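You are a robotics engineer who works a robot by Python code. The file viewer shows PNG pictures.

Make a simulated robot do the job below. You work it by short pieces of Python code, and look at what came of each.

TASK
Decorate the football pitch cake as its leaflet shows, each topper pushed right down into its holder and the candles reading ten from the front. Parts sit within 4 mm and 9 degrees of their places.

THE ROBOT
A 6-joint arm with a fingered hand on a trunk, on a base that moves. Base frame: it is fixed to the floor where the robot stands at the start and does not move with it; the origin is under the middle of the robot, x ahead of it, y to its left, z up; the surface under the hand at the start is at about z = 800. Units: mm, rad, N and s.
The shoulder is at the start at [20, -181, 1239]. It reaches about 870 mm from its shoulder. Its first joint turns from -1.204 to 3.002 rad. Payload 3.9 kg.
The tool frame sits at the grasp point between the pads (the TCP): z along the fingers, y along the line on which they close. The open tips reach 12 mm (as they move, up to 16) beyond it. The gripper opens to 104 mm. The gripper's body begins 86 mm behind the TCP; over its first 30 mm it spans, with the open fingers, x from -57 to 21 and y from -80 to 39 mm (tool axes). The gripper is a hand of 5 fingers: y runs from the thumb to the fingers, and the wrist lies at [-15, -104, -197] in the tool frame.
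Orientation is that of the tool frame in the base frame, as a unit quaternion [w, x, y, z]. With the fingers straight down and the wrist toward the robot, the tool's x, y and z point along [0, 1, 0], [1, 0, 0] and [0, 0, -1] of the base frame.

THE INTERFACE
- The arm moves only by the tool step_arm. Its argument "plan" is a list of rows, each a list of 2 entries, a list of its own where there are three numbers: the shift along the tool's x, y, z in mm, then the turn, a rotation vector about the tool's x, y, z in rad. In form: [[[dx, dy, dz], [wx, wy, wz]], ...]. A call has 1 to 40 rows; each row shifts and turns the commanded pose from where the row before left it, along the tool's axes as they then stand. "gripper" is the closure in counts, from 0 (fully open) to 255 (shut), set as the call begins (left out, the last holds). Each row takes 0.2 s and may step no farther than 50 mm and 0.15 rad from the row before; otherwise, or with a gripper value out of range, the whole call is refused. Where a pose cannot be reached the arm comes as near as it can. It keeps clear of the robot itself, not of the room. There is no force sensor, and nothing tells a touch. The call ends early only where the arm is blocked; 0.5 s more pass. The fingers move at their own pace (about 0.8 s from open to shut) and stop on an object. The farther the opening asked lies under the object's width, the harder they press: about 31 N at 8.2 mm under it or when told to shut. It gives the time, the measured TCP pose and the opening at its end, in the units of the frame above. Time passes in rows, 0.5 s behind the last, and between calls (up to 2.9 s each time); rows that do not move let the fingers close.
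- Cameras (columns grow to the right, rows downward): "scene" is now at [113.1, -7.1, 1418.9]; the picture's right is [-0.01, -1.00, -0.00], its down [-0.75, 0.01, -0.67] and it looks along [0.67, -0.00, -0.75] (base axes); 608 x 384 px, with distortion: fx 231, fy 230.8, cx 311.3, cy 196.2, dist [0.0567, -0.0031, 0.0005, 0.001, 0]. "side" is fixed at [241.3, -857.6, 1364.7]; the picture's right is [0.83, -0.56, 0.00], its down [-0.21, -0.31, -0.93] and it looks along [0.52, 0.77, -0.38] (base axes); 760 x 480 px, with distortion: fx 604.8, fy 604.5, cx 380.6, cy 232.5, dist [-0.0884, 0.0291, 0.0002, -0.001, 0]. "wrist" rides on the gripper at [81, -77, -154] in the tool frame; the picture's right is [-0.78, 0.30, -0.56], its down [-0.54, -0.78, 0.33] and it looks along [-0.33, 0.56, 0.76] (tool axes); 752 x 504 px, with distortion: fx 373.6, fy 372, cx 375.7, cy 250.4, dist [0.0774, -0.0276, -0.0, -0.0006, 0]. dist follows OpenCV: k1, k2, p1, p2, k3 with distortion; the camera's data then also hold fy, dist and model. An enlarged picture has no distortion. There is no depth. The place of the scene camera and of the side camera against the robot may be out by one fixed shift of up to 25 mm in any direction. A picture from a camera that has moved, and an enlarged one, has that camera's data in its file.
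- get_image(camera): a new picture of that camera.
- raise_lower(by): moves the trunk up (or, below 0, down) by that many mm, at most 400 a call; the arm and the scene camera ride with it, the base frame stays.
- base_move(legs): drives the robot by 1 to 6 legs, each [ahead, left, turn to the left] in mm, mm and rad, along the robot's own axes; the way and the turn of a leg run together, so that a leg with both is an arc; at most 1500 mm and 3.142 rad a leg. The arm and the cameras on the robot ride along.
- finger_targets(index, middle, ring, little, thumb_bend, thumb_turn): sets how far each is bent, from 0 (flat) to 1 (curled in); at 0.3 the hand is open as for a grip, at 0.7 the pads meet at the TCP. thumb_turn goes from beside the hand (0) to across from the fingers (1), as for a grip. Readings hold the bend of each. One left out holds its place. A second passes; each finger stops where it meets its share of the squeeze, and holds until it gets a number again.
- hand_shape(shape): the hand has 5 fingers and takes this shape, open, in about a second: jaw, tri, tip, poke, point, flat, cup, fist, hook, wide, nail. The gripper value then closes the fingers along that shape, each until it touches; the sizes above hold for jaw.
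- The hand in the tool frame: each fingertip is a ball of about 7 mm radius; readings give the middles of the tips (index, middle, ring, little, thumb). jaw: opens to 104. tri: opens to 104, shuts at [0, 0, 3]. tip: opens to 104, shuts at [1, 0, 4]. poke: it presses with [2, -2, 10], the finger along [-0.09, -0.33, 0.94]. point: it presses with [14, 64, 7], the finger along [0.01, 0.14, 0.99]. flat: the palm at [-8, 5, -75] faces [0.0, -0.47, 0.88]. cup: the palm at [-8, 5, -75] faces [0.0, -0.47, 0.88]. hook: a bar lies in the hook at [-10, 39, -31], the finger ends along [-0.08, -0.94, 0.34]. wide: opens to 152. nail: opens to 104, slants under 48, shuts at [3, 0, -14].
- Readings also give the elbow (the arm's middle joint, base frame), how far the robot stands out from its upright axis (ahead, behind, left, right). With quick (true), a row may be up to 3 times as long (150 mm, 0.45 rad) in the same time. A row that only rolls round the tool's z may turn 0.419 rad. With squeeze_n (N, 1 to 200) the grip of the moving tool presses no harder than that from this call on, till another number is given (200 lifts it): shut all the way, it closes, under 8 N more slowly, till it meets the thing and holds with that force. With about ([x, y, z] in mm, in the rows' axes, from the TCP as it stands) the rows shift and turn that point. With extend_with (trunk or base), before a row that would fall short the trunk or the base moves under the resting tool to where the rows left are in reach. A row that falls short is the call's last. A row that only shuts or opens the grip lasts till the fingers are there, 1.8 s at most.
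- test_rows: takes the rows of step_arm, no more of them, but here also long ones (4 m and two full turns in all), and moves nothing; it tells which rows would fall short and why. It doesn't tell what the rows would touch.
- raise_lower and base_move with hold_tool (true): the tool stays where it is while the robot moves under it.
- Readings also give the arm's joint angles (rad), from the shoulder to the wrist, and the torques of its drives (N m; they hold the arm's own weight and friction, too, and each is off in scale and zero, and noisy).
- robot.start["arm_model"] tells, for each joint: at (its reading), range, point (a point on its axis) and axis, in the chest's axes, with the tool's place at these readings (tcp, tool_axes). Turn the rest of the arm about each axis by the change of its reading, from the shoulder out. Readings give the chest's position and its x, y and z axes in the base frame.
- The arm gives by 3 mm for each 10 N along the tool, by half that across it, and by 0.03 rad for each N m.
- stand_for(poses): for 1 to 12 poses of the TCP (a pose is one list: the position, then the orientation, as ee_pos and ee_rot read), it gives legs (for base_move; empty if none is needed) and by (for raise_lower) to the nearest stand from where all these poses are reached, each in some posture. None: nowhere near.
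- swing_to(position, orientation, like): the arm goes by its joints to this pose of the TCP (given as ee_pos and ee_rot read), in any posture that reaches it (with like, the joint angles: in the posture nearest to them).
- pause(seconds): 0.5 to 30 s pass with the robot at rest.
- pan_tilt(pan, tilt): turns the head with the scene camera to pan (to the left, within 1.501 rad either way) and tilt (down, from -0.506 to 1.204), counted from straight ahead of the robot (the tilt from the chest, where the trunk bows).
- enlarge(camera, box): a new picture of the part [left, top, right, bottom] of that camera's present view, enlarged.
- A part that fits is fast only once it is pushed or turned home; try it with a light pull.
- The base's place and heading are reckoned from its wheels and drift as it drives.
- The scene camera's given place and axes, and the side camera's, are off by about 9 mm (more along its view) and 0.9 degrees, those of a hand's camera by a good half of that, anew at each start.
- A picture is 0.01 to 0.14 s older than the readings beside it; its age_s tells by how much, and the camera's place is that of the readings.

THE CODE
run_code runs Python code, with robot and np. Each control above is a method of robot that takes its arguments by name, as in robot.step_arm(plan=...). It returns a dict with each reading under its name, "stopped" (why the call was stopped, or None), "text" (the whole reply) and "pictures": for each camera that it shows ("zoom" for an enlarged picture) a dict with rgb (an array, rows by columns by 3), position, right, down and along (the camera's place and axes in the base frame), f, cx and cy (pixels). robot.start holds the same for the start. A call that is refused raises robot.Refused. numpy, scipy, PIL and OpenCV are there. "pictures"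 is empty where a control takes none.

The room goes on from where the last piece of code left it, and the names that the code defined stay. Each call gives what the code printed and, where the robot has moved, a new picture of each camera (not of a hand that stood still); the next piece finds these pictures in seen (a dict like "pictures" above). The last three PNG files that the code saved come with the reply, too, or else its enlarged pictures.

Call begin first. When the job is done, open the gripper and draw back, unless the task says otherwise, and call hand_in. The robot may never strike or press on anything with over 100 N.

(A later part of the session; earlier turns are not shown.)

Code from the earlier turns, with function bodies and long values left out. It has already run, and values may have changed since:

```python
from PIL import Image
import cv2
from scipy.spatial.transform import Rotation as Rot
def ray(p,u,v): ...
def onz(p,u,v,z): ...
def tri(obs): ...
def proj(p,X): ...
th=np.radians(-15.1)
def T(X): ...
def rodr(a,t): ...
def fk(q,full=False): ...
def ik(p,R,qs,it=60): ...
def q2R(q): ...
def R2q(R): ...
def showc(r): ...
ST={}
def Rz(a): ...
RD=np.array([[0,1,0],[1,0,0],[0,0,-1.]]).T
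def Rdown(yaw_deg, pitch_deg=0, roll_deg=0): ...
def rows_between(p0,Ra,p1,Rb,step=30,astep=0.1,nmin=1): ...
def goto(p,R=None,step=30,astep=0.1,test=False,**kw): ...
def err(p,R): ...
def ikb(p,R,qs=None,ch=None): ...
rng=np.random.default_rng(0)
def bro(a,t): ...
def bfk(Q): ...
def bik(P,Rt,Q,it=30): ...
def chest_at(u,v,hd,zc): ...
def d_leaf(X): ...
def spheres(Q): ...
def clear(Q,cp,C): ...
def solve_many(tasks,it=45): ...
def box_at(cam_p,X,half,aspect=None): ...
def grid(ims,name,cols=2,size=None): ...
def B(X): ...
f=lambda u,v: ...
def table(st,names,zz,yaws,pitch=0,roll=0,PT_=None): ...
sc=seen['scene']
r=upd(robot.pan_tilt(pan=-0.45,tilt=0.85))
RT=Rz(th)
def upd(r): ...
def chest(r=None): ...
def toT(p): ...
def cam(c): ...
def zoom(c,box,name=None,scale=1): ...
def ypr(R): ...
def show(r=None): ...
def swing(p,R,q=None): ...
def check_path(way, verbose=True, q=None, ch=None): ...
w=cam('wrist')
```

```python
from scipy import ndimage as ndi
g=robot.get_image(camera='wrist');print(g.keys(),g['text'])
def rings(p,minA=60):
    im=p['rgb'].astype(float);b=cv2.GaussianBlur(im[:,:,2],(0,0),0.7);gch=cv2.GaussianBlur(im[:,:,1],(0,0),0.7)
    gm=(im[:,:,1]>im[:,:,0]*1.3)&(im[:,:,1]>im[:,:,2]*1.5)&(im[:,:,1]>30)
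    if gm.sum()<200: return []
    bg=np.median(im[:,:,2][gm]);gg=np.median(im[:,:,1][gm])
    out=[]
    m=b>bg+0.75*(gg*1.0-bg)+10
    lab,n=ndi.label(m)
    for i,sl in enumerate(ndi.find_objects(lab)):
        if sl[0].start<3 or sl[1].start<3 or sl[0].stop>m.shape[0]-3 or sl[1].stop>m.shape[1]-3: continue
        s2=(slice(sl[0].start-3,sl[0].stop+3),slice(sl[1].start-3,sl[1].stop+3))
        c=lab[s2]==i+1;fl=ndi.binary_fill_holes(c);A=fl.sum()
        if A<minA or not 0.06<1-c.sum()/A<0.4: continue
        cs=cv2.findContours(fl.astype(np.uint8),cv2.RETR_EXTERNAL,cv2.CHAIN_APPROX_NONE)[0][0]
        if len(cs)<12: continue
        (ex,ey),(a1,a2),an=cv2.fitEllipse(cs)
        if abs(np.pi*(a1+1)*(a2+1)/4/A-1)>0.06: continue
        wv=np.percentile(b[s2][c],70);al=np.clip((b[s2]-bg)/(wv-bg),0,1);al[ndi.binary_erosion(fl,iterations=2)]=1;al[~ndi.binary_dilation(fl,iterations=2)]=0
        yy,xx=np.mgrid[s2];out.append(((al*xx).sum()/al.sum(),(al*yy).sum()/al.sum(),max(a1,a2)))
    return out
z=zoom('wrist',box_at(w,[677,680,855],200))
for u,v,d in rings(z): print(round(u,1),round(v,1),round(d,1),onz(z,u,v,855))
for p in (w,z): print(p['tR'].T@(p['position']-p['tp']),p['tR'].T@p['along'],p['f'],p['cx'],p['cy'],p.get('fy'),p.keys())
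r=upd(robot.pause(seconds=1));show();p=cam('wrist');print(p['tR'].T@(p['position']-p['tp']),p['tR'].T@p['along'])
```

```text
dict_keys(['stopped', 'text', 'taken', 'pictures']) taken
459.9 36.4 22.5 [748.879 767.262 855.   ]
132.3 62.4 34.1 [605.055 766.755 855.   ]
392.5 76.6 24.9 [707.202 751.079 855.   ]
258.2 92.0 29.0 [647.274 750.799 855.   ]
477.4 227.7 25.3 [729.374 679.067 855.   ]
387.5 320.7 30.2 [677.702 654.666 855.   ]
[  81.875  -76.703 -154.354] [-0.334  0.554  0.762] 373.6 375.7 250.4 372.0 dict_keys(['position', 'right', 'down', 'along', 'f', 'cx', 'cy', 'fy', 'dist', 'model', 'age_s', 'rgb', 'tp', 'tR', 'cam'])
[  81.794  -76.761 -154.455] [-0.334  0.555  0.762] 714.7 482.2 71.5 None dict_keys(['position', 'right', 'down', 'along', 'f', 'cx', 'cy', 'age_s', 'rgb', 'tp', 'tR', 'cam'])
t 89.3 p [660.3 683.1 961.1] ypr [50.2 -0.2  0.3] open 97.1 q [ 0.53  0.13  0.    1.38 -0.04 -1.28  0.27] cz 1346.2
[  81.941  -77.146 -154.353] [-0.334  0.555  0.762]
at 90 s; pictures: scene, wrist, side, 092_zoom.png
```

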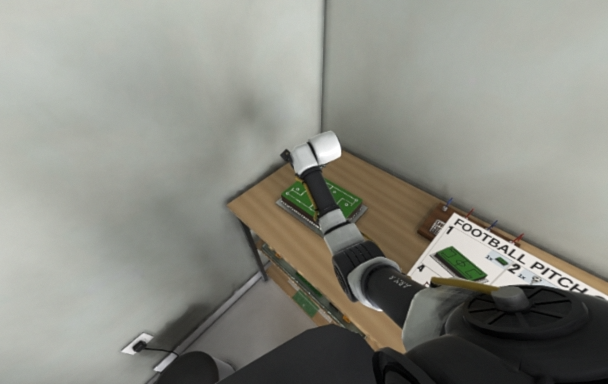

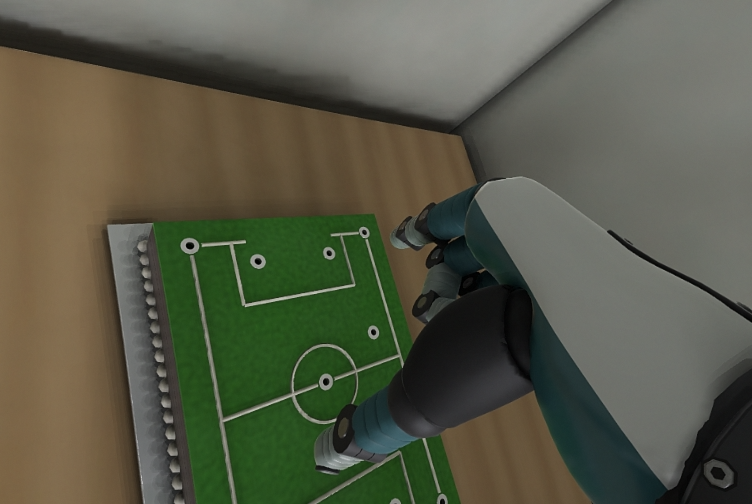

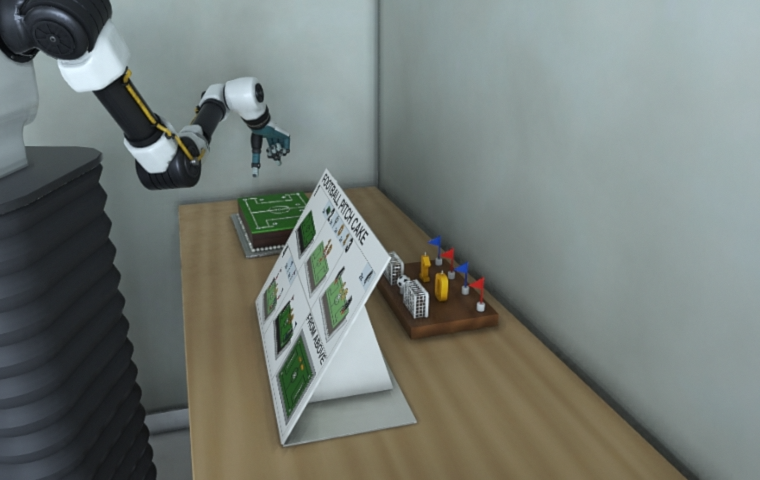

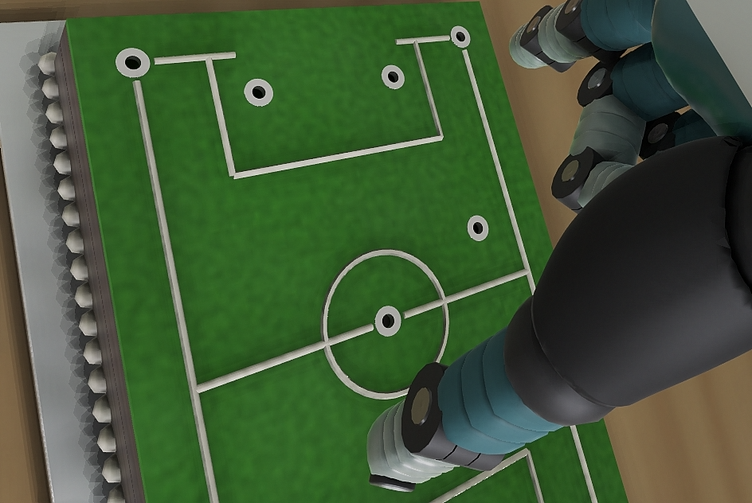

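```python
VIEWS=[]
def snap_cake(zc=855):
    upd(robot.pause(seconds=0.6))
    w=cam('wrist');obs=[]
    # cover the cake with ~2x tiles
    pts=np.array([[u,v,zc] for u in (600,677,755) for v in (540,655,770)],float)
    uv=proj(w,pts);x0,y0=np.clip(uv.min(0)-10,0,[752,504]);x1,y1=np.clip(uv.max(0)+10,0,[752,504]);x1=min(x1,560)
    for l in np.unique(np.linspace(x0,max(x0,x1-330),int(np.ceil(max(x1-x0-330,0)/280))+1).astype(int)):
        for t in np.unique(np.linspace(y0,max(y0,y1-220),int(np.ceil(max(y1-y0-220,0)/180))+1).astype(int)):
            l2=min(l,752-330);t2=min(t,504-220)
            z=zoom('wrist',[l2,t2,l2+330,t2+220])
            for u,v,d in rings(z): obs.append(((u-z['cx'])/z['f'],(v-z['cy'])/z['f'],d/z['f']))
    V=dict(c=z['position'],Rc=np.c_[z['right'],z['down'],z['along']],obs=np.array(obs),tp=ST['p'].copy(),tR=ST['R'].copy(),q=ST['q'].copy(),w=w)
    return V
poses=[([660,680,960],(50,0,0)),([700,660,960],(90,0,0)),([740,640,990],(100,10,15)),([720,590,970],(60,0,0)),([700,580,950],(20,0,0)),([690,570,960],(-15,0,0)),([720,580,1000],(0,15,-15)),([700,620,1020],(40,-10,10)),([730,620,1060],(60,0,0))]
cl,e,Qs=check_path([(p,Rdown(*a)) for p,a in poses]);print(cl,e)
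if cl>40 and e<1:
  for p,a in poses:
    goto(p,Rdown(*a));V=snap_cake();VIEWS.append(V);show();print(len(V['obs']),V['tR'].T@(V['c']-V['tp']))
```

```text
to [660. 680. 960.] [50. -0.  0.] minclear 178 ikerr 0.0 maxdq 0.00 [ 0.52  0.14  0.    1.38 -0.04 -1.27  0.27]
  to [700. 660. 960.] [90. -0.  0.] minclear 134 ikerr 0.0 maxdq 0.09 [ 0.61  0.4   0.    1.24  0.66 -1.3  -0.53]
  to [740. 640. 990.] [100.  10.  15.] minclear 113 ikerr 0.0 maxdq 0.21 [ 0.95  0.56  0.    0.62  1.15 -1.41 -0.99]
  to [720. 590. 970.] [60. -0.  0.] minclear 91 ikerr 0.0 maxdq 0.23 [ 0.35  0.49  0.    1.58  0.41 -1.28  0.13]
  to [700. 580. 950.] [20. -0.  0.] minclear 116 ikerr 0.0 maxdq 0.07 [ 0.35  0.25  0.    1.53 -0.21 -1.42  0.78]
  to [690. 570. 960.] [-15.  -0.   0.] minclear 164 ikerr 0.0 maxdq 0.06 [ 0.48  0.13  0.    1.36 -0.52 -1.69  1.28]
  to [ 720.  580. 1000.] [  0.  15. -15.] minclear 185 ikerr 0.0 maxdq 0.05 [ 0.55  0.09  0.    1.21 -0.84 -1.55  1.  ]
  to [ 700.  620. 1020.] [ 40. -10.  10.] minclear 131 ikerr 0.0 maxdq 0.09 [ 0.55  0.4   0.    1.51  0.32 -1.57  0.5 ]
  to [ 730.  620. 1060.] [60. -0.  0.] minclear 118 ikerr 0.0 maxdq 0.06 [ 0.56  0.47  0.    1.57  0.4  -1.49  0.11]
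90.99349502618216 0.03717697340176279
t 93.7 p [660.2 679.  959. ] ypr [50.  -0.2 -0.1] open 97.1 q [ 0.52  0.13  0.    1.39 -0.05 -1.28  0.27] cz 1346.2
8 [  82.262  -76.855 -155.581]
t 99.7 p [699.6 660.2 961.3] ypr [89.7  0.2 -0.1] open 97.1 q [ 0.6   0.39  0.    1.27  0.64 -1.31 -0.51] cz 1346.8
14 [  81.384  -77.013 -153.445]
t 106.0 p [739.7 639.5 989.3] ypr [100.3   9.9  15.1] open 97.1 q [ 0.89  0.56  0.    0.72  1.16 -1.42 -0.94] cz 1346.8
17 [  83.396  -76.799 -154.385]
t 113.2 p [719.6 590.7 969.9] ypr [59.8 -0.   0. ] open 97.1 q [ 0.35  0.47  0.    1.59  0.39 -1.3   0.13] cz 1346.4
15 [  81.366  -75.923 -153.8  ]
t 118.3 p [699.1 580.1 948.8] ypr [20.1  0.2  0.2] open 97.1 q [ 0.35  0.23  0.    1.54 -0.23 -1.43  0.77] cz 1346.8
23 [  81.413  -76.834 -157.508]
t 124.8 p [689.9 572.1 961.1] ypr [-15.    0.   -0.2] open 97.1 q [ 0.48  0.12  0.    1.37 -0.53 -1.7   1.27] cz 1346.8
17 [  80.569  -77.115 -154.777]
t 130.2 p [720.8 578.7 999.7] ypr [ -0.1  14.7 -14.9] open 97.1 q [ 0.55  0.08  0.    1.23 -0.85 -1.56  0.99] cz 1346.5
7 [  81.595  -78.024 -154.314]
t 137.4 p [ 700.7  619.2 1019.5] ypr [39.8 -9.7  9.6] open 97.1 q [ 0.55  0.39  0.    1.53  0.29 -1.59  0.5 ] cz 1346.8
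10 [  83.331  -75.454 -154.275]
t 141.5 p [ 729.   620.5 1060.9] ypr [60.1 -0.1  0.2] open 97.1 q [ 0.57  0.46  0.    1.58  0.39 -1.51  0.11] cz 1345.4
13 [  81.143  -74.663 -153.887]
at 143 s; pictures: scene, wrist, side, 150_zoom.png, 154_zoom.png, 155_zoom.png
```

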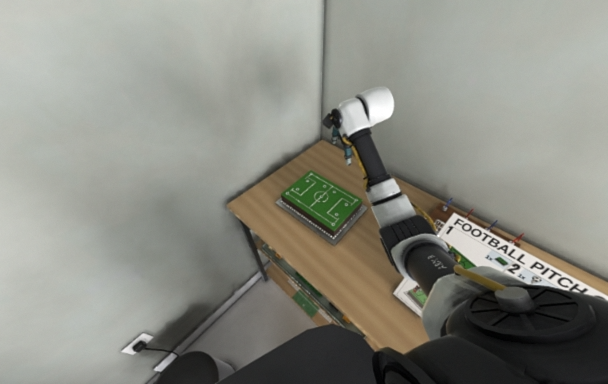

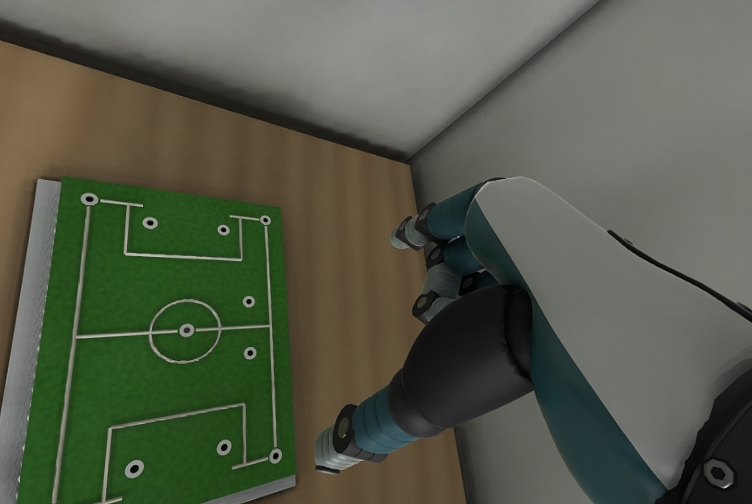

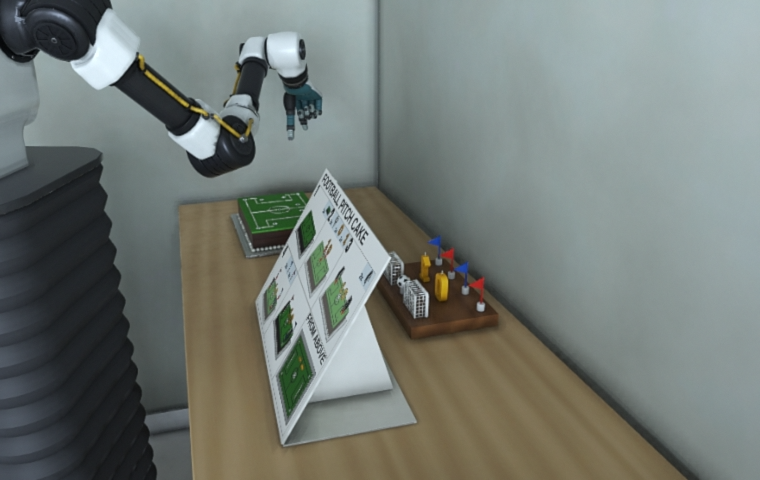

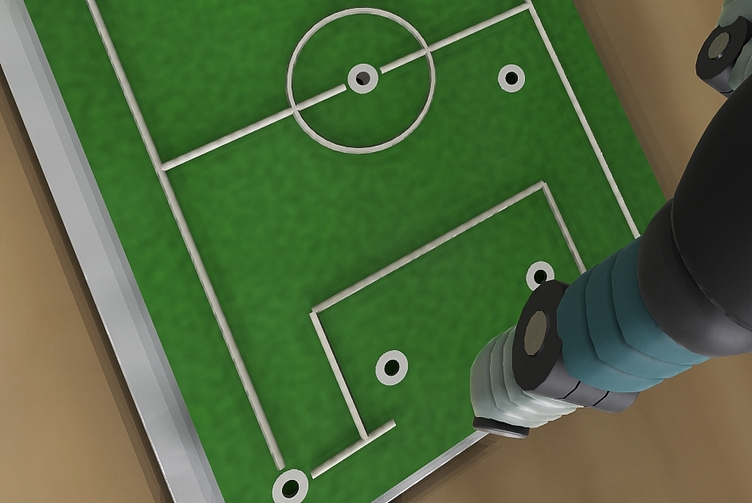

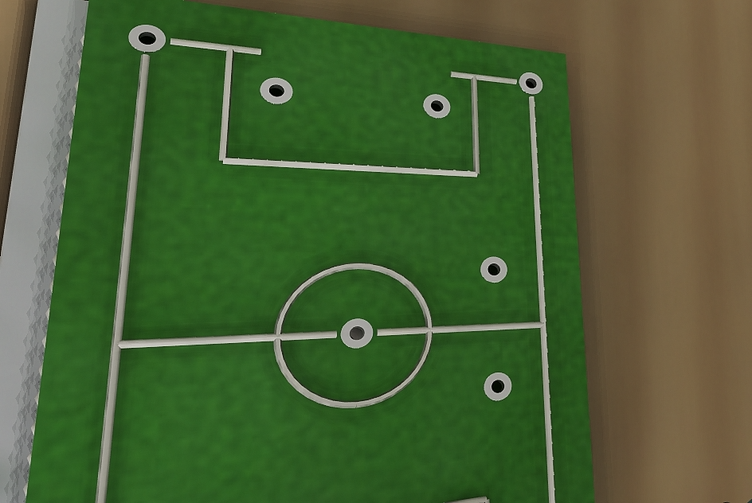

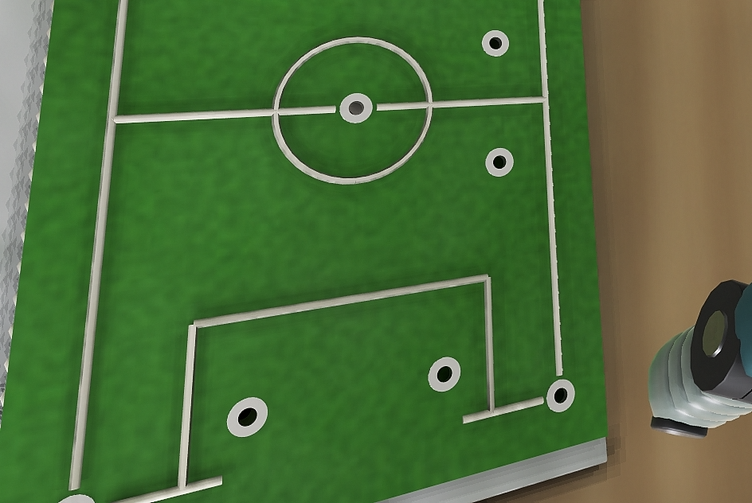

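```python
from scipy.optimize import least_squares
HN=['ctr','k1','k0','gLf','gLb','gRf','gRb','FL','BL','FR','BR']
H0=np.array([[0,0],[51,24],[51,-24],[-30,96],[30,96],[-30,-96],[30,-96],[-72,112],[72,112],[-72,-112],[72,-112]],float)
Hw=np.c_[H0+[677.5,654.7],np.full(11,855.)]
def match(V,Hw,tol=12,dc=np.zeros(3),dR=np.eye(3)):
    out=[]
    for x,y,d in V['obs']:
        c=V['c']+V['Rc']@dc;dv=V['Rc']@dR@np.array([x,y,1]);X=c+dv*(Hw[0,2]-c[2])/dv[2]
        k=np.linalg.norm(Hw-X,axis=1);j=k.argmin()
        if k[j]<tol: out.append((j,x,y))
    return np.array(out)
for V in VIEWS: V['m']=match(V,Hw)
print([len(V['m']) for V in VIEWS])
def res(par,free=False):
    dc=par[:3];dR=Rot.from_rotvec(par[3:6]).as_matrix();X=np.c_[par[6:28].reshape(11,2),np.full(11,par[28])];o=[]
    for i,V in enumerate(VIEWS):
        c=V['c']+V['Rc']@dc;Rc=V['Rc']@dR
        if free:
            e=par[29+6*i:35+6*i];c=c+e[:3];Rc=Rot.from_rotvec(e[3:]/1000).as_matrix()@Rc;o.append(e*np.array([1,1,1,.5,.5,.5])*0.1)
        Y=(X[V['m'][:,0].astype(int)]-c)@Rc
        o.append(((Y[:,:2]/Y[:,2:]-V['m'][:,1:])*Y[:,2:]).ravel())
    return np.concatenate(o)
x0=np.r_[np.zeros(6),Hw[:,:2].ravel(),855]
s1=least_squares(res,x0,x_scale=np.r_[np.ones(3),np.ones(3)*.003,np.ones(23)]);print('rms mm',np.sqrt((s1.fun**2).mean()),s1.x[:3],np.degrees(s1.x[3:6]),s1.x[28])
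s2=least_squares(res,np.r_[s1.x,np.zeros(6*len(VIEWS))],args=(True,),x_scale=np.r_[np.ones(3),np.ones(3)*.003,np.ones(23+6*len(VIEWS))]);print('rms mm',np.sqrt((s2.fun**2).mean()),s2.x[:3],np.degrees(s2.x[3:6]),s2.x[28])
print(s2.x[29:].reshape(-1,6));X=s2.x[6:28].reshape(11,2);print(X[0]);print(dict(zip(HN,(X-X[0]).round(2).tolist())))
```

```text
[8, 14, 17, 15, 23, 17, 7, 10, 13]
rms mm 0.6223139518108132 [-0.516 -4.144 -2.241] [-0.813  0.607  0.027] 858.4072006005242
rms mm 0.034440261709082 [-2.381 -1.011 -0.118] [-0.329  0.651  0.016] 858.4060556666391
[[ 0.248 -0.771 -0.121  0.427 -0.373 -0.459]
 [ 0.03   0.123  0.543 -0.634  0.     0.116]
 [ 0.376  0.836 -0.983  1.107  0.522  0.053]
 [-0.566  0.387  1.367  0.858 -0.503 -0.38 ]
 [ 0.171  0.93  -1.767 -0.48   0.549  1.237]
 [ 0.23  -0.485  0.155 -0.9    0.579  0.369]
 [ 0.515  0.358 -0.12   0.553  0.176 -0.785]
 [-0.087 -0.909  0.592 -0.858 -0.663 -0.903]
 [-0.917 -0.469  0.334  0.088  1.742  0.701]]
[677.819 653.685]
{'ctr': [0.0, 0.0], 'k1': [51.57, 23.88], 'k0': [51.64, -23.74], 'gLf': [-29.9, 95.18], 'gLb': [29.62, 95.25], 'gRf': [-29.66, -95.34], 'gRb': [29.92, -95.23], 'FL': [-71.59, 111.01], 'BL': [71.24, 111.17], 'FR': [-71.35, -111.32], 'BR': [71.62, -111.03]}
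at 143 s; pictures: none, as the robot has not moved
```

```python
H0=np.array([[0,0],[52,24],[52,-24],[-30,96],[30,96],[-30,-96],[30,-96],[-72,112],[72,112],[-72,-112],[72,-112]],float)
HC=np.c_[H0,np.zeros(11)];HI={n:i for i,n in enumerate(HN)}
def pnp(m,c0,Rc0,pts=None,wr=0.0):
    pts=HC if pts is None else pts
    def f(x):
        Rc=Rot.from_rotvec(x[3:]/200).as_matrix()@Rc0;Y=(pts[m[:,0].astype(int)]-c0-x[:3])@Rc
        return np.r_[((Y[:,:2]/Y[:,2:]-m[:,1:])*Y[:,2:]).ravel(),x[3:]*wr]
    s=least_squares(f,np.zeros(6),loss='soft_l1',f_scale=0.15);return c0+s.x[:3],Rot.from_rotvec(s.x[3:]/200).as_matrix()@Rc0,np.sqrt((s.fun[:-3]**2).mean())
CK=np.array([677.8,653.7,858.4])
for V in VIEWS:
    V['ck'],V['Rk'],e=pnp(V['m'],V['c']-CK,V['Rc']);V['grp']=0;print(round(e,3),end=' ')
def orth(M):U_,_,V_=np.linalg.svd(M);return U_@V_
CAMR0=orth(np.mean([V['tR'].T@V['Rc'] for V in VIEWS],0));CAMT0=np.mean([V['tR'].T@(V['c']-V['tp']) for V in VIEWS],0)
print('\n',CAMT0,CAMR0,[np.round(1000*Rot.from_matrix(CAMR0.T@V['tR'].T@V['Rc']).as_rotvec(),1).tolist() for V in VIEWS])
def handeye():
    ng=max(V['grp'] for V in VIEWS)+1
    def f(x):
        dc=x[:3];dR=Rot.from_rotvec(x[3:6]/1000).as_matrix();o=[dc/3.0,x[3:6]/9.0]
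        for V in VIEWS:
            g=x[6+6*V['grp']:12+6*V['grp']];Rg=Rot.from_rotvec(g[3:]/1000).as_matrix()
            c=Rg@V['ck']+g[:3];Rc=Rg@V['Rk']
            o+=[(V['c']+V['Rc']@dc-c)/0.8,Rot.from_matrix(V['Rc']@dR@Rc.T).as_rotvec()*1000/1.0]
            o+=[(V['tp']+V['tR']@(CAMT0+CAMR0@dc)-c)/0.9]
        return np.concatenate(o)
    s=least_squares(f,np.r_[np.zeros(6),np.tile(np.r_[CK,0,0,0],ng)]);sd=np.sqrt(np.diag(np.linalg.inv(s.jac.T@s.jac)))
    return s,sd
s,sdv=handeye();print(s.x,sdv);print(s.fun[6:].reshape(-1,9).round(1))
DC=s.x[:3];DR=Rot.from_rotvec(s.x[3:6]/1000).as_matrix();CAMT=CAMT0+CAMR0@DC;CAMR=CAMR0@DR;print(CAMT)
```

```text
0.023 0.026 0.021 0.049 0.024 0.034 0.014 0.029 0.022 
 [  81.829  -76.52  -154.664] [[-0.776 -0.534 -0.334]
 [ 0.296 -0.777  0.556]
 [-0.556  0.333  0.761]] [[1.1, 0.7, 2.1], [1.1, -0.2, -0.6], [-0.9, 2.3, -1.2], [-1.7, -1.4, -0.5], [-0.5, -0.7, 0.6], [1.6, -1.9, 1.3], [1.7, 2.9, 0.5], [-0.6, -3.1, -2.1], [-1.9, 1.6, -0.1]]
[ -2.416  -0.631  -0.854  -3.68   11.261  -1.551 678.114 653.82  856.73   -0.432  -1.084   3.8  ] [0.769 0.668 0.868 1.248 1.061 1.4   0.394 0.394 1.227 0.583 0.602 1.981]
[[ 0.1  1.3  0.4 -2.3 -0.1 -0.2  0.7  1.1 -0.7]
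 [ 0.4 -0.5 -0.6  2.2  1.   0.2 -0.2  0.1  0.8]
 [-1.3 -1.   1.1  0.1 -0.9 -0.3  0.5 -0.2  0.9]
 [ 0.7 -0.1 -1.4 -0.9  1.3  0.4 -0.2 -0.4 -0.2]
 [-0.3 -1.1  2.6  0.4 -0.2 -1.2 -0.1 -0.4 -0.9]
 [-0.5  0.5  0.2  1.   0.3 -0.1  0.5  1.6  0. ]
 [-1.6 -1.  -0.  -0.5 -1.6  1.4  0.1 -0.6  0.7]
 [ 0.5  1.3 -1.1  0.6  1.8  0.8  0.6 -0.9 -0.6]
 [ 1.1  0.9 -1.1 -0.5 -1.5 -0.7 -0.7 -0.6 -0.1]]
[  84.327  -77.219 -154.18 ]
at 143 s; pictures: none, as the robot has not moved
```

```python
def fixw(p):
    # corrected wrist camera pose: mean of the two noisy readings
    p=dict(p);Rc=np.c_[p['right'],p['down'],p['along']]
    c1=p['position']+Rc@DC;c2=p['tp']+p['tR']@CAMT
    Rc=orth(Rc)@DR;p['position']=0.55*c1+0.45*c2;p['right'],p['down'],p['along']=Rc.T;p['fixed']=True
    return p
def intool(p):
    p=dict(p);p['position']=CAMT.copy();p['right'],p['down'],p['along']=CAMR.T;return p
def setpose(p,c,Rc):
    p=dict(p);p['position']=np.array(c);p['right'],p['down'],p['along']=Rc.T;return p
def draw(p,polys=(),pts=(),name=None,scale=1.6,col=(255,0,255),spheres=()):
    im=cv2.resize(p['rgb'],None,fx=scale,fy=scale,interpolation=cv2.INTER_CUBIC)
    S=lambda uv:np.round(((uv+0.5)*scale-0.5)*16).astype(np.int32)
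    for P in polys: cv2.polylines(im,[S(proj(p,P))],False,col,1,cv2.LINE_AA,4)
    for X in pts: cv2.circle(im,tuple(int(a) for a in S(proj(p,X))[0]),40,(0,255,255),1,cv2.LINE_AA,4)
    for X,rr in spheres:
        d=np.array(X)-p['position'];n=d/np.linalg.norm(d);a=np.cross(n,[0.3,0.5,1]);a/=np.linalg.norm(a);b=np.cross(n,a);t=np.linspace(0,2*np.pi,40)
        cv2.polylines(im,[S(proj(p,X+rr*(np.outer(np.cos(t),a)+np.outer(np.sin(t),b))))],False,col,1,cv2.LINE_AA,4)
    if name: Image.fromarray(im).save(name)
    return im
r=upd(robot.step_arm(plan=[[[0,0,0],[0,0,0]]]*4,gripper=200));show()
ft=np.array(r['fingertips']);print(ft)
z=intool(zoom('wrist',[290,225,500,400]));draw(z,spheres=[(ft[0],7),(ft[4],7),(ft[1],7)],name='a.png')
check_path([([800,450,1120],Rdown(20)),([850,330,1080],Rdown(-30)),([850,260,1030],Rdown(-70)),([850,220,980],Rdown(-90)),([831,180,860],Rdown(-90))]);
```

```text
t 147.5 p [ 729.   620.5 1060.9] ypr [60.1 -0.1  0.2] open 21.8 q [ 0.57  0.46  0.    1.58  0.39 -1.51  0.11] cz 1345.4
[[ -0.6  17.6   4. ]
 [ -9.   -4.6 -47.2]
 [-24.6  -6.5 -56.3]
 [-37.   -8.7 -61.6]
 [  0.8 -19.1   3.4]]
  to [ 800.  450. 1120.] [20. -0.  0.] minclear 79 ikerr 0.0 maxdq 0.11 [ 0.14  1.14  0.    1.91  0.62 -1.54  1.06]
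  to [ 850.  330. 1080.] [-30.  -0.   0.] minclear 117 ikerr 0.9 maxdq 0.11 [-0.16  1.4   0.    1.78  0.76 -1.67  1.92]
  to [ 850.  260. 1030.] [-70.  -0.   0.] minclear 94 ikerr 10.3 maxdq 0.10 [ 0.08  1.09  0.    1.51  0.58 -2.01  2.2 ]
  to [850. 220. 980.] [-90.  -0.   0.] minclear 60 ikerr 12.9 maxdq 0.05 [ 0.13  1.02  0.    1.28  0.59 -2.01  2.4 ]
  to [831. 180. 860.] [-90.  -0.   0.] minclear -35 ikerr 2.1 maxdq 0.04 [ 0.03  0.86  0.    1.09  0.47 -1.77  2.39]
at 148 s; pictures: scene, wrist, side, a.png
```

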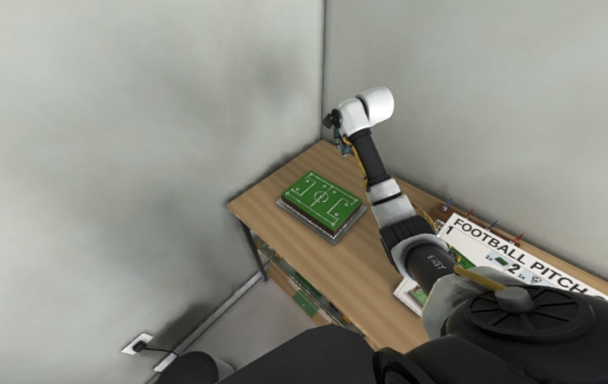

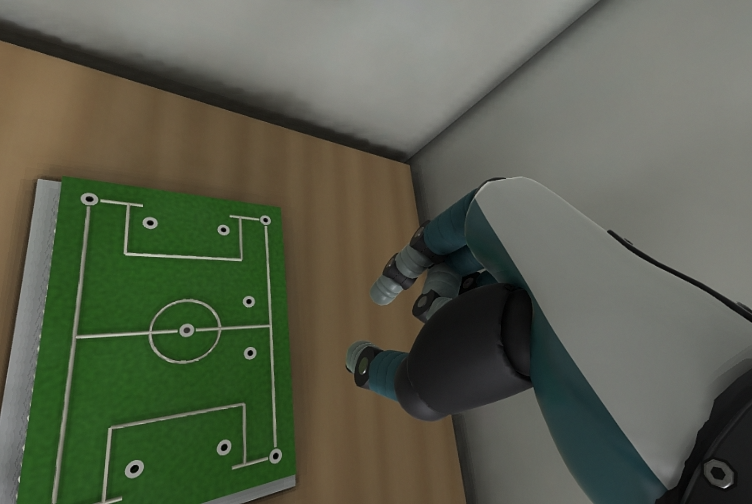

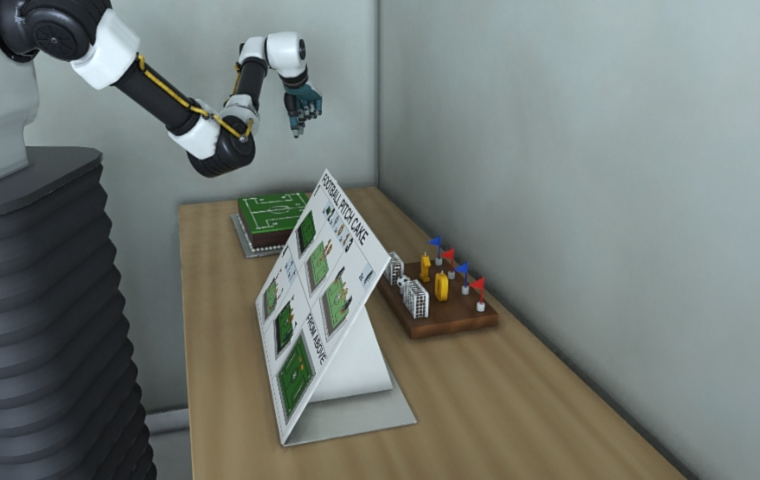

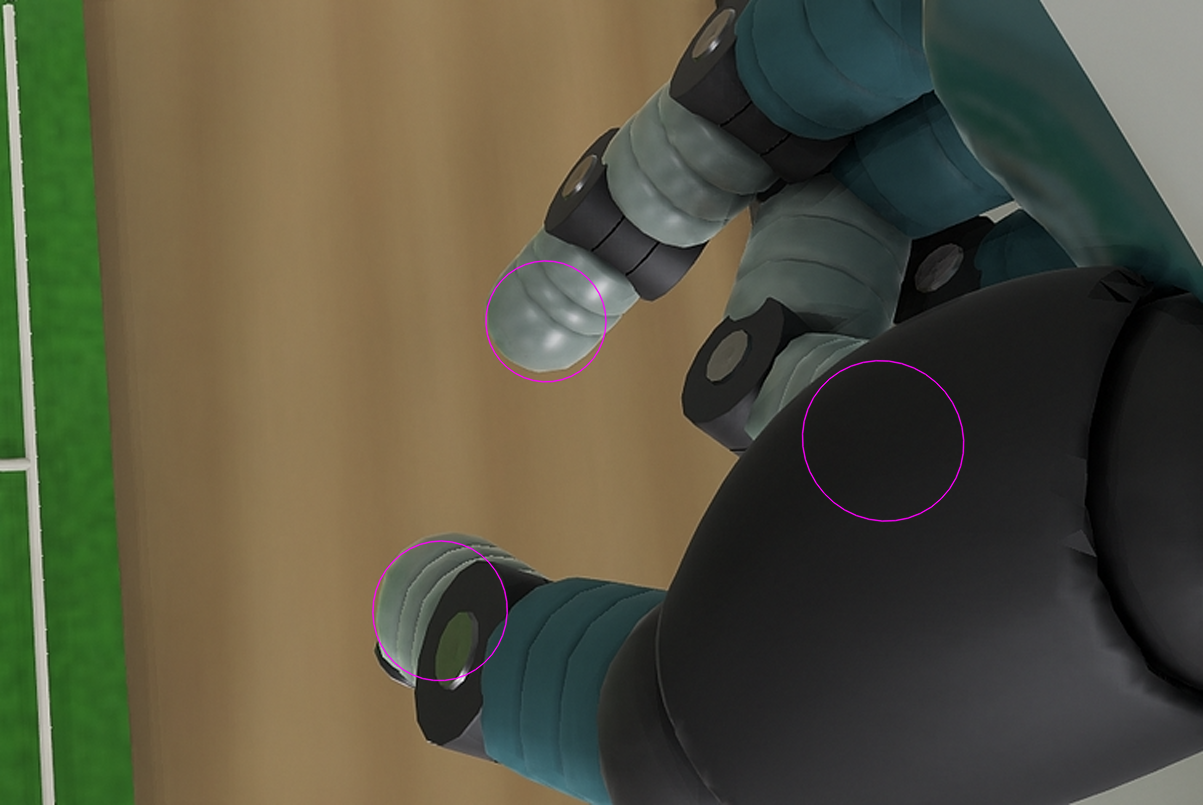

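```python
way=[([800,450,1120],Rdown(20)),([850,350,1090],Rdown(-25)),([870,270,1030],Rdown(-45))]
cl,e,_=check_path(way)
if cl>60 and e<1.5:
    for p,R in way: goto(p,R);show()
upd(robot.pause(seconds=0.6))
w=fixw(cam('wrist'));SV=[w]
```

```text
to [ 800.  450. 1120.] [20. -0.  0.] minclear 79 ikerr 0.0 maxdq 0.11 [ 0.14  1.14  0.    1.91  0.62 -1.54  1.06]
  to [ 850.  350. 1090.] [-25.  -0.   0.] minclear 115 ikerr 0.0 maxdq 0.07 [ 0.07  1.18  0.    1.74  0.54 -1.8   1.65]
  to [ 870.  270. 1030.] [-45.  -0.   0.] minclear 102 ikerr 1.3 maxdq 0.10 [-0.35  1.46  0.    1.65  0.87 -1.56  2.14]
t 149.6 p [ 801.1  449.6 1121.9] ypr [20.3  0.1  0.1] open 21.9 q [ 0.14  1.15  0.    1.93  0.63 -1.55  1.08] cz 1346.6
t 151.7 p [ 848.7  349.7 1089.3] ypr [-25.1  -0.2   0.2] open 21.9 q [ 0.06  1.18  0.    1.77  0.55 -1.81  1.67] cz 1346.6
t 152.8 p [ 862.9  299.5 1049.1] ypr [-38.6   0.1  -0. ] open 21.9 q [-0.33  1.49  0.    1.74  0.86 -1.57  2.11] cz 1348.2 out of reach, approached as far as the arm can: row 3 (row 3: the arm can't take that pose from this posture; short by 10.0 mm and 0.035 rad)
at 153 s; pictures: scene, wrist, side
```

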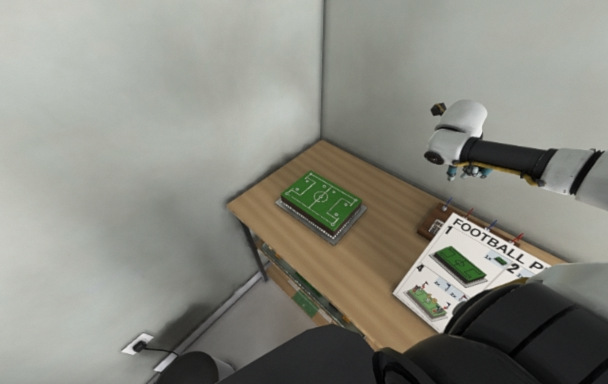

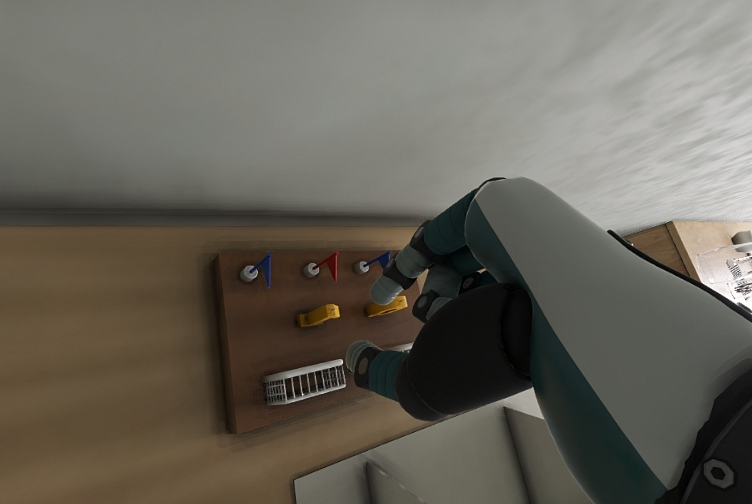

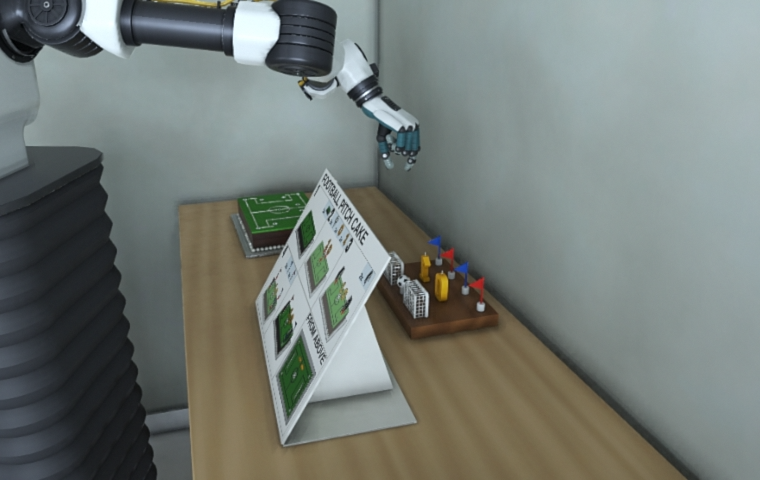

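```python
def arm_spheres():
    cp,C=chest();S,rad=spheres(ST['q'][None]);return [(C@s+cp,r_) for s,r_ in zip(S[0],rad)]
z=zoom('side',[100,0,460,227]);draw(z,spheres=arm_spheres(),name='a.png')
z=zoom('scene',[400,80,608,211]);draw(z,spheres=arm_spheres(),name='b.png',scale=2)
z=fixw(zoom('wrist',[200,230,450,400],'c.png',1.6));SV.append(z)
```

```text
at 153 s; pictures: a.png, b.png, c.png
```

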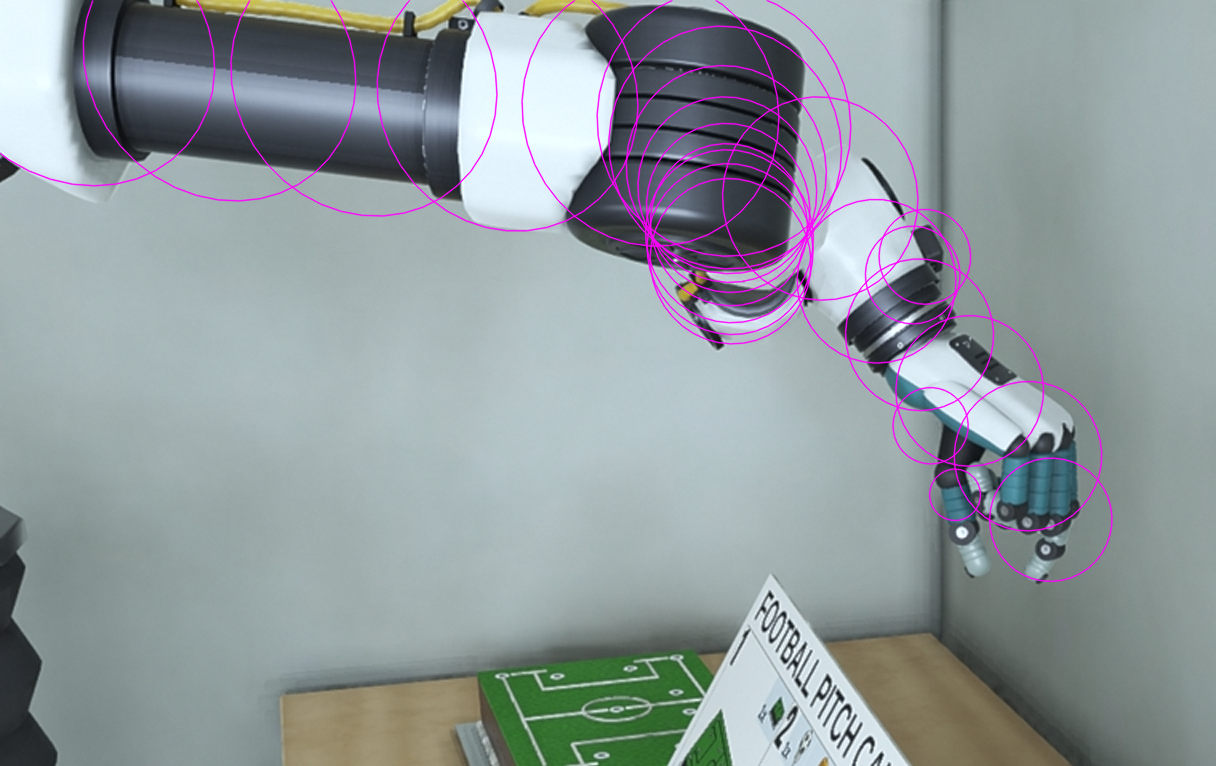

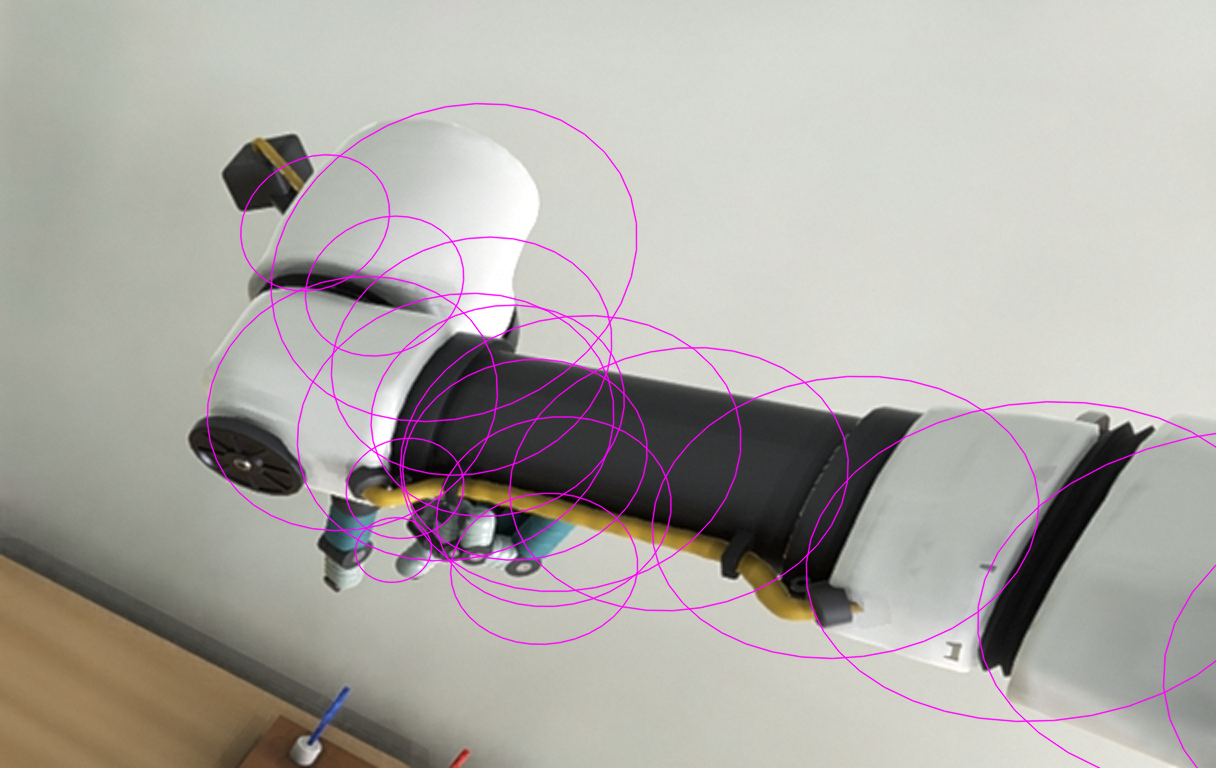

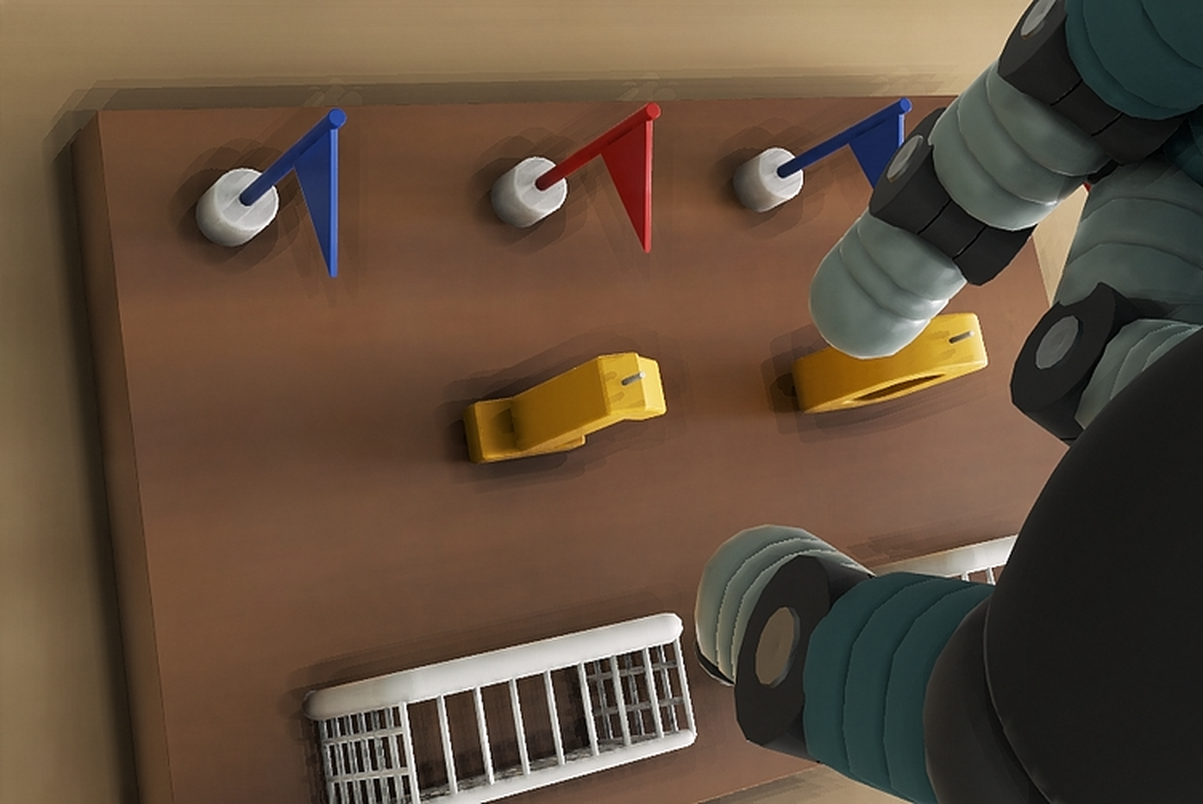

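```python
def spheres(Q):
    x,R,ps,ax=bfk(Q);S=[];rad=[]
    w5=ps[:,5]-61.7*ax[:,5]
    for f in np.linspace(0.3,1,6): S.append(ps[:,1]+f*(ps[:,3]-ps[:,1]));rad.append(48)
    el=w5-ax[:,4]*300
    for k in(-22,22): S.append(el+k*ax[:,3]);rad.append(54)
    for d,rr in [(260,48),(220,44),(180,42),(140,38),(100,38),(70,40),(35,42),(0,42)]: S.append(w5-ax[:,4]*d);rad.append(rr)
    S.append(w5-18*ax[:,5]);rad.append(42)
    S.append(ps[:,5]);rad.append(52);S.append(ps[:,6]);rad.append(43)
    for pt,rr in [((92,-88,-168),30),((45,-80,-160),25),((-17,-45,-125),40),((-17,-15,-95),40),((-17,15,-65),38),((0,-40,-70),20),((0,-30,-30),15),((-20,18,-40),32)]:
        S.append(x+R@np.array(pt,float));rad.append(rr)
    return np.stack(S,1),np.array(rad)
def fkT(q,ch=None):
    cp,C=ch or chest();x,R=fk(q);return C@x+cp,C@R
def jpath(qa,qb,n=None):
    xa,Ra=fk(qa);xb,Rb=fk(qb)
    n=n or int(max(2,np.ceil(np.abs(qb-qa).max()/0.06)));return qa+(qb-qa)*np.linspace(0,1,n+1)[:,None]
def jclear(qs,ch=None):
    cp,C=ch or chest();out=[]
    for a,b in zip(qs[:-1],qs[1:]):
        Q=jpath(np.array(a),np.array(b));x=bfk(Q)[0]@C.T+cp;out.append((round(float(clear(Q,cp,C).min())),round(float(x[:,2].min()))))
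    return out
def jmove(qs,mincl=35,minz=930,step=30,astep=0.1):
    qs=[ST['q'].copy()]+[np.array(q) for q in qs];jc=jclear(qs)
    if min(c for c,z in jc)<mincl or min(z for c,z in jc)<minz: print('NOT MOVED',jc);return False
    Q=np.vstack([jpath(a,b)[1:] for a,b in zip(qs[:-1],qs[1:])])
    x0,Ra=fkT(qs[0]);dp=ST['p']-x0;dR=ST['R']@Ra.T
    rows=[];p,R=ST['p'],ST['R']
    for q in Q:
        x,Rb=fkT(q);x=x+dp;Rb=dR@Rb;rows+=rows_between(p,R,x,Rb,step,astep);p,R=x,Rb
    for i in range(0,len(rows),40):
        r=upd(robot.step_arm(plan=rows[i:i+40]))
        if r['stopped'] or 'out of reach' in r['text']: show();return False
    return True
def solveq(p,R,ch=None,qmax=1.45,near=None):
    cp,C=ch or chest();_,_,cl,Q=solve_many([(np.array(p,float),R,cp,C)]);cl=cl[0];Q=Q[0]
    ok=(cl>-900)&(Q[:,1]<qmax)&(Q[:,5]<0)
    if not ok.any(): return None,-999
    near=ST['q'] if near is None else near
    j=np.where(ok)[0][np.abs(Q[ok]-near).sum(1).argmin()];return Q[j],cl[j]
for p,a in [([900,150,1040],(-20,0,0)),([920,130,1020],(-10,10,0)),([930,160,1020],(0,0,0)),([920,260,1020],(30,0,0)),([900,330,1020],(20,0,0)),([900,300,1000],(60,0,0)),([900,200,1000],(-50,0,0)),([900,130,1000],(-50,10,0)),([880,150,1000],(-70,0,0))]:
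    q,c=solveq(p,Rdown(*a))
    pw=setpose(SV[0],np.array(p)+Rdown(*a)@CAMT,Rdown(*a)@CAMR)
    print(p,a,None if q is None else q.round(2),round(c),proj(pw,[[831,175,850],[945,70,860],[945,280,860]]).round().tolist(),None if q is None else jclear([ST['q'],q]))
```

```text
[900, 150, 1040] (-20, 0, 0) None -999 [[206.0, 455.0], [342.0, 321.0], [84.0, 283.0]] None
[920, 130, 1020] (-10, 10, 0) None -999 [[125.0, 540.0], [322.0, 378.0], [25.0, 297.0]] None
[930, 160, 1020] (0, 0, 0) None -999 [[170.0, 492.0], [358.0, 385.0], [128.0, 268.0]] None
[920, 260, 1020] (30, 0, 0) None -999 [[214.0, 549.0], [405.0, 530.0], [278.0, 321.0]] None
[900, 330, 1020] (20, 0, 0) None -999 [[328.0, 578.0], [476.0, 522.0], [338.0, 361.0]] None
[900, 300, 1000] (60, 0, 0) None -999 [[158.0, 596.0], [357.0, 725.0], [328.0, 375.0]] None
[900, 200, 1000] (-50, 0, 0) None -999 [[329.0, 422.0], [372.0, 258.0], [135.0, 345.0]] None
[900, 130, 1000] (-50, 10, 0) None -999 [[235.0, 529.0], [299.0, 306.0], [-77.0, 453.0]] None
[880, 150, 1000] (-70, 0, 0) None -999 [[288.0, 427.0], [291.0, 237.0], [8.0, 450.0]] None
at 153 s; pictures: none, as the robot has not moved
```

```python
N=200000;Q=np.c_[rng.uniform(-.3,1,N),rng.uniform(.5,1.3,N),np.zeros(N),rng.uniform(.5,1.9,N),rng.uniform(-.3,1.8,N),rng.uniform(-1.9,-.6,N),rng.uniform(-1,2.6,N)]
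cp,C=chest();x,R,_,_=bfk(Q);x=x@C.T+cp;R=C@R;c=x+R@CAMT;Rc=R@CAMR
pts=np.array([[831,175,850],[945,70,870],[945,280,870],[820,90,830],[820,270,830]],float)
Y=np.einsum('nkj,nji->nki',pts[None]-c[:,None],Rc);uv=Y[...,:2]/Y[...,2:]*373+[376,250]
ok=(Y[...,2]>100).all(1)&(uv[...,0]>20).all(1)&(uv[...,0]<340).all(1)&(uv[...,1]>20).all(1)&(uv[...,1]<484).all(1)&(x[:,2]>960)&(np.linalg.norm(c-[885,180,850],axis=1)<480)
idx=np.where(ok)[0];cl=clear(Q[idx],cp,C);idx=idx[cl>60];print(len(idx))
for d in ([0,-1,0],[0,1,0],[1,0,0],[0,0,-1]):
    j=idx[np.argsort(-(c[idx]@np.array(d)))[:2]]
    for k in j: print(d,k,'cam',c[k].round(),'tcp',x[k].round(),ypr(R[k]).round(),Q[k].round(2),jclear([ST['q'],Q[k]]))
```

```text
292
[0, -1, 0] 188615 cam [ 807.  267. 1224.] tcp [ 914.  252. 1065.] [ 86. -31.  -9.] [ 0.26  1.27  0.    1.16  1.17 -1.53 -0.81] [(63, 1051)]
[0, -1, 0] 171658 cam [ 720.  298. 1210.] tcp [ 860.  297. 1078.] [109. -53. -20.] [ 0.03  1.25  0.    1.68  0.89 -1.66 -0.91] [(88, 1050)]
[0, 1, 0] 97165 cam [ 755.  533. 1141.] tcp [ 857.  398. 1050.] [ 28. -38. -43.] [ 0.87  0.54  0.    0.78 -0.26 -1.74 -0.26] [(49, 1023)]
[0, 1, 0] 13979 cam [ 762.  519. 1163.] tcp [ 883.  399. 1075.] [ 26. -16. -38.] [ 0.66  0.64  0.    1.17 -0.15 -1.68 -0.  ] [(65, 1051)]
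[1, 0, 0] 81127 cam [ 928.  425. 1128.] tcp [ 889.  257. 1043.] [-44.   7. -29.] [ 0.64  0.77  0.    0.82 -0.28 -1.9   1.13] [(48, 1043)]
[1, 0, 0] 178017 cam [ 927.  397. 1107.] tcp [ 882.  225. 1035.] [-37.  -8. -40.] [ 0.73  0.81  0.    0.64 -0.2  -1.86  0.81] [(35, 1035)]
[0, 0, -1] 11974 cam [ 650.  427. 1041.] tcp [814. 340. 993.] [ 42. -22. -54.] [ 0.09  0.65  0.    1.62 -0.2  -1.61 -0.1 ] [(53, 990)]
[0, 0, -1] 34017 cam [ 687.  429. 1051.] tcp [ 850.  334. 1015.] [ 38. -25. -60.] [ 0.21  0.66  0.    1.47 -0.26 -1.6  -0.22] [(46, 1010)]
at 153 s; pictures: none, as the robot has not moved
```

```python
QV=[Q[k].copy() for k in (171658,13979,81127,11974)]
def bbox(p,pts,pad=10):
    uv=proj(p,pts);a=uv.min(0)-pad;b=uv.max(0)+pad;H,W=p['rgb'].shape[:2]
    c=(a+b)/2;hw=min(W/2,max((b[0]-a[0])/2,(b[1]-a[1])/2*W/H,W/12));hh=hw*H/W
    l=np.clip(c[0]-hw,0,W-2*hw);t=np.clip(c[1]-hh,0,H-2*hh);return [int(l),int(t),int(l+2*hw),int(t+2*hh)]
BLK=np.array([[800,50,824],[965,50,824],[965,305,824],[800,305,824],[945,70,885],[945,285,885]],float)
BV=[]
for q,nm in zip(QV[:3],'abc'):
    if not jmove([q],mincl=42): break
    upd(robot.pause(seconds=0.6));show()
    w=fixw(cam('wrist'));z=fixw(zoom('wrist',bbox(w,BLK,0),nm+'.png',1.6))
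    zz=[fixw(zoom('wrist',bbox(w,np.array([[u-35,v-40,824],[u+35,v+40,824],[u-35,v+40,824],[u+35,v-40,824],[u,v,885]]),0))) for u,v in [(829,110),(832,245),(831,175),(889,130),(889,215),(945,280),(945,210),(945,140),(945,70)]]
    BV.append(dict(w=w,z=z,zz=zz))
```

```text
t 164.9 p [ 865.1  295.4 1074.9] ypr [109.3 -52.7 -19.4] open 21.9 q [-0.41  1.72  0.    1.71  1.27 -1.22 -0.67] cz 1345.7
t 171.4 p [ 886.9  400.4 1071.3] ypr [ 27.1 -16.8 -37.6] open 21.9 q [-0.98  2.33  0.    1.44  1.48 -0.86  0.96] cz 1346.7
NOT MOVED [(-36, 1043)]
at 171 s; pictures: scene, wrist, side, a.png, b.png
```

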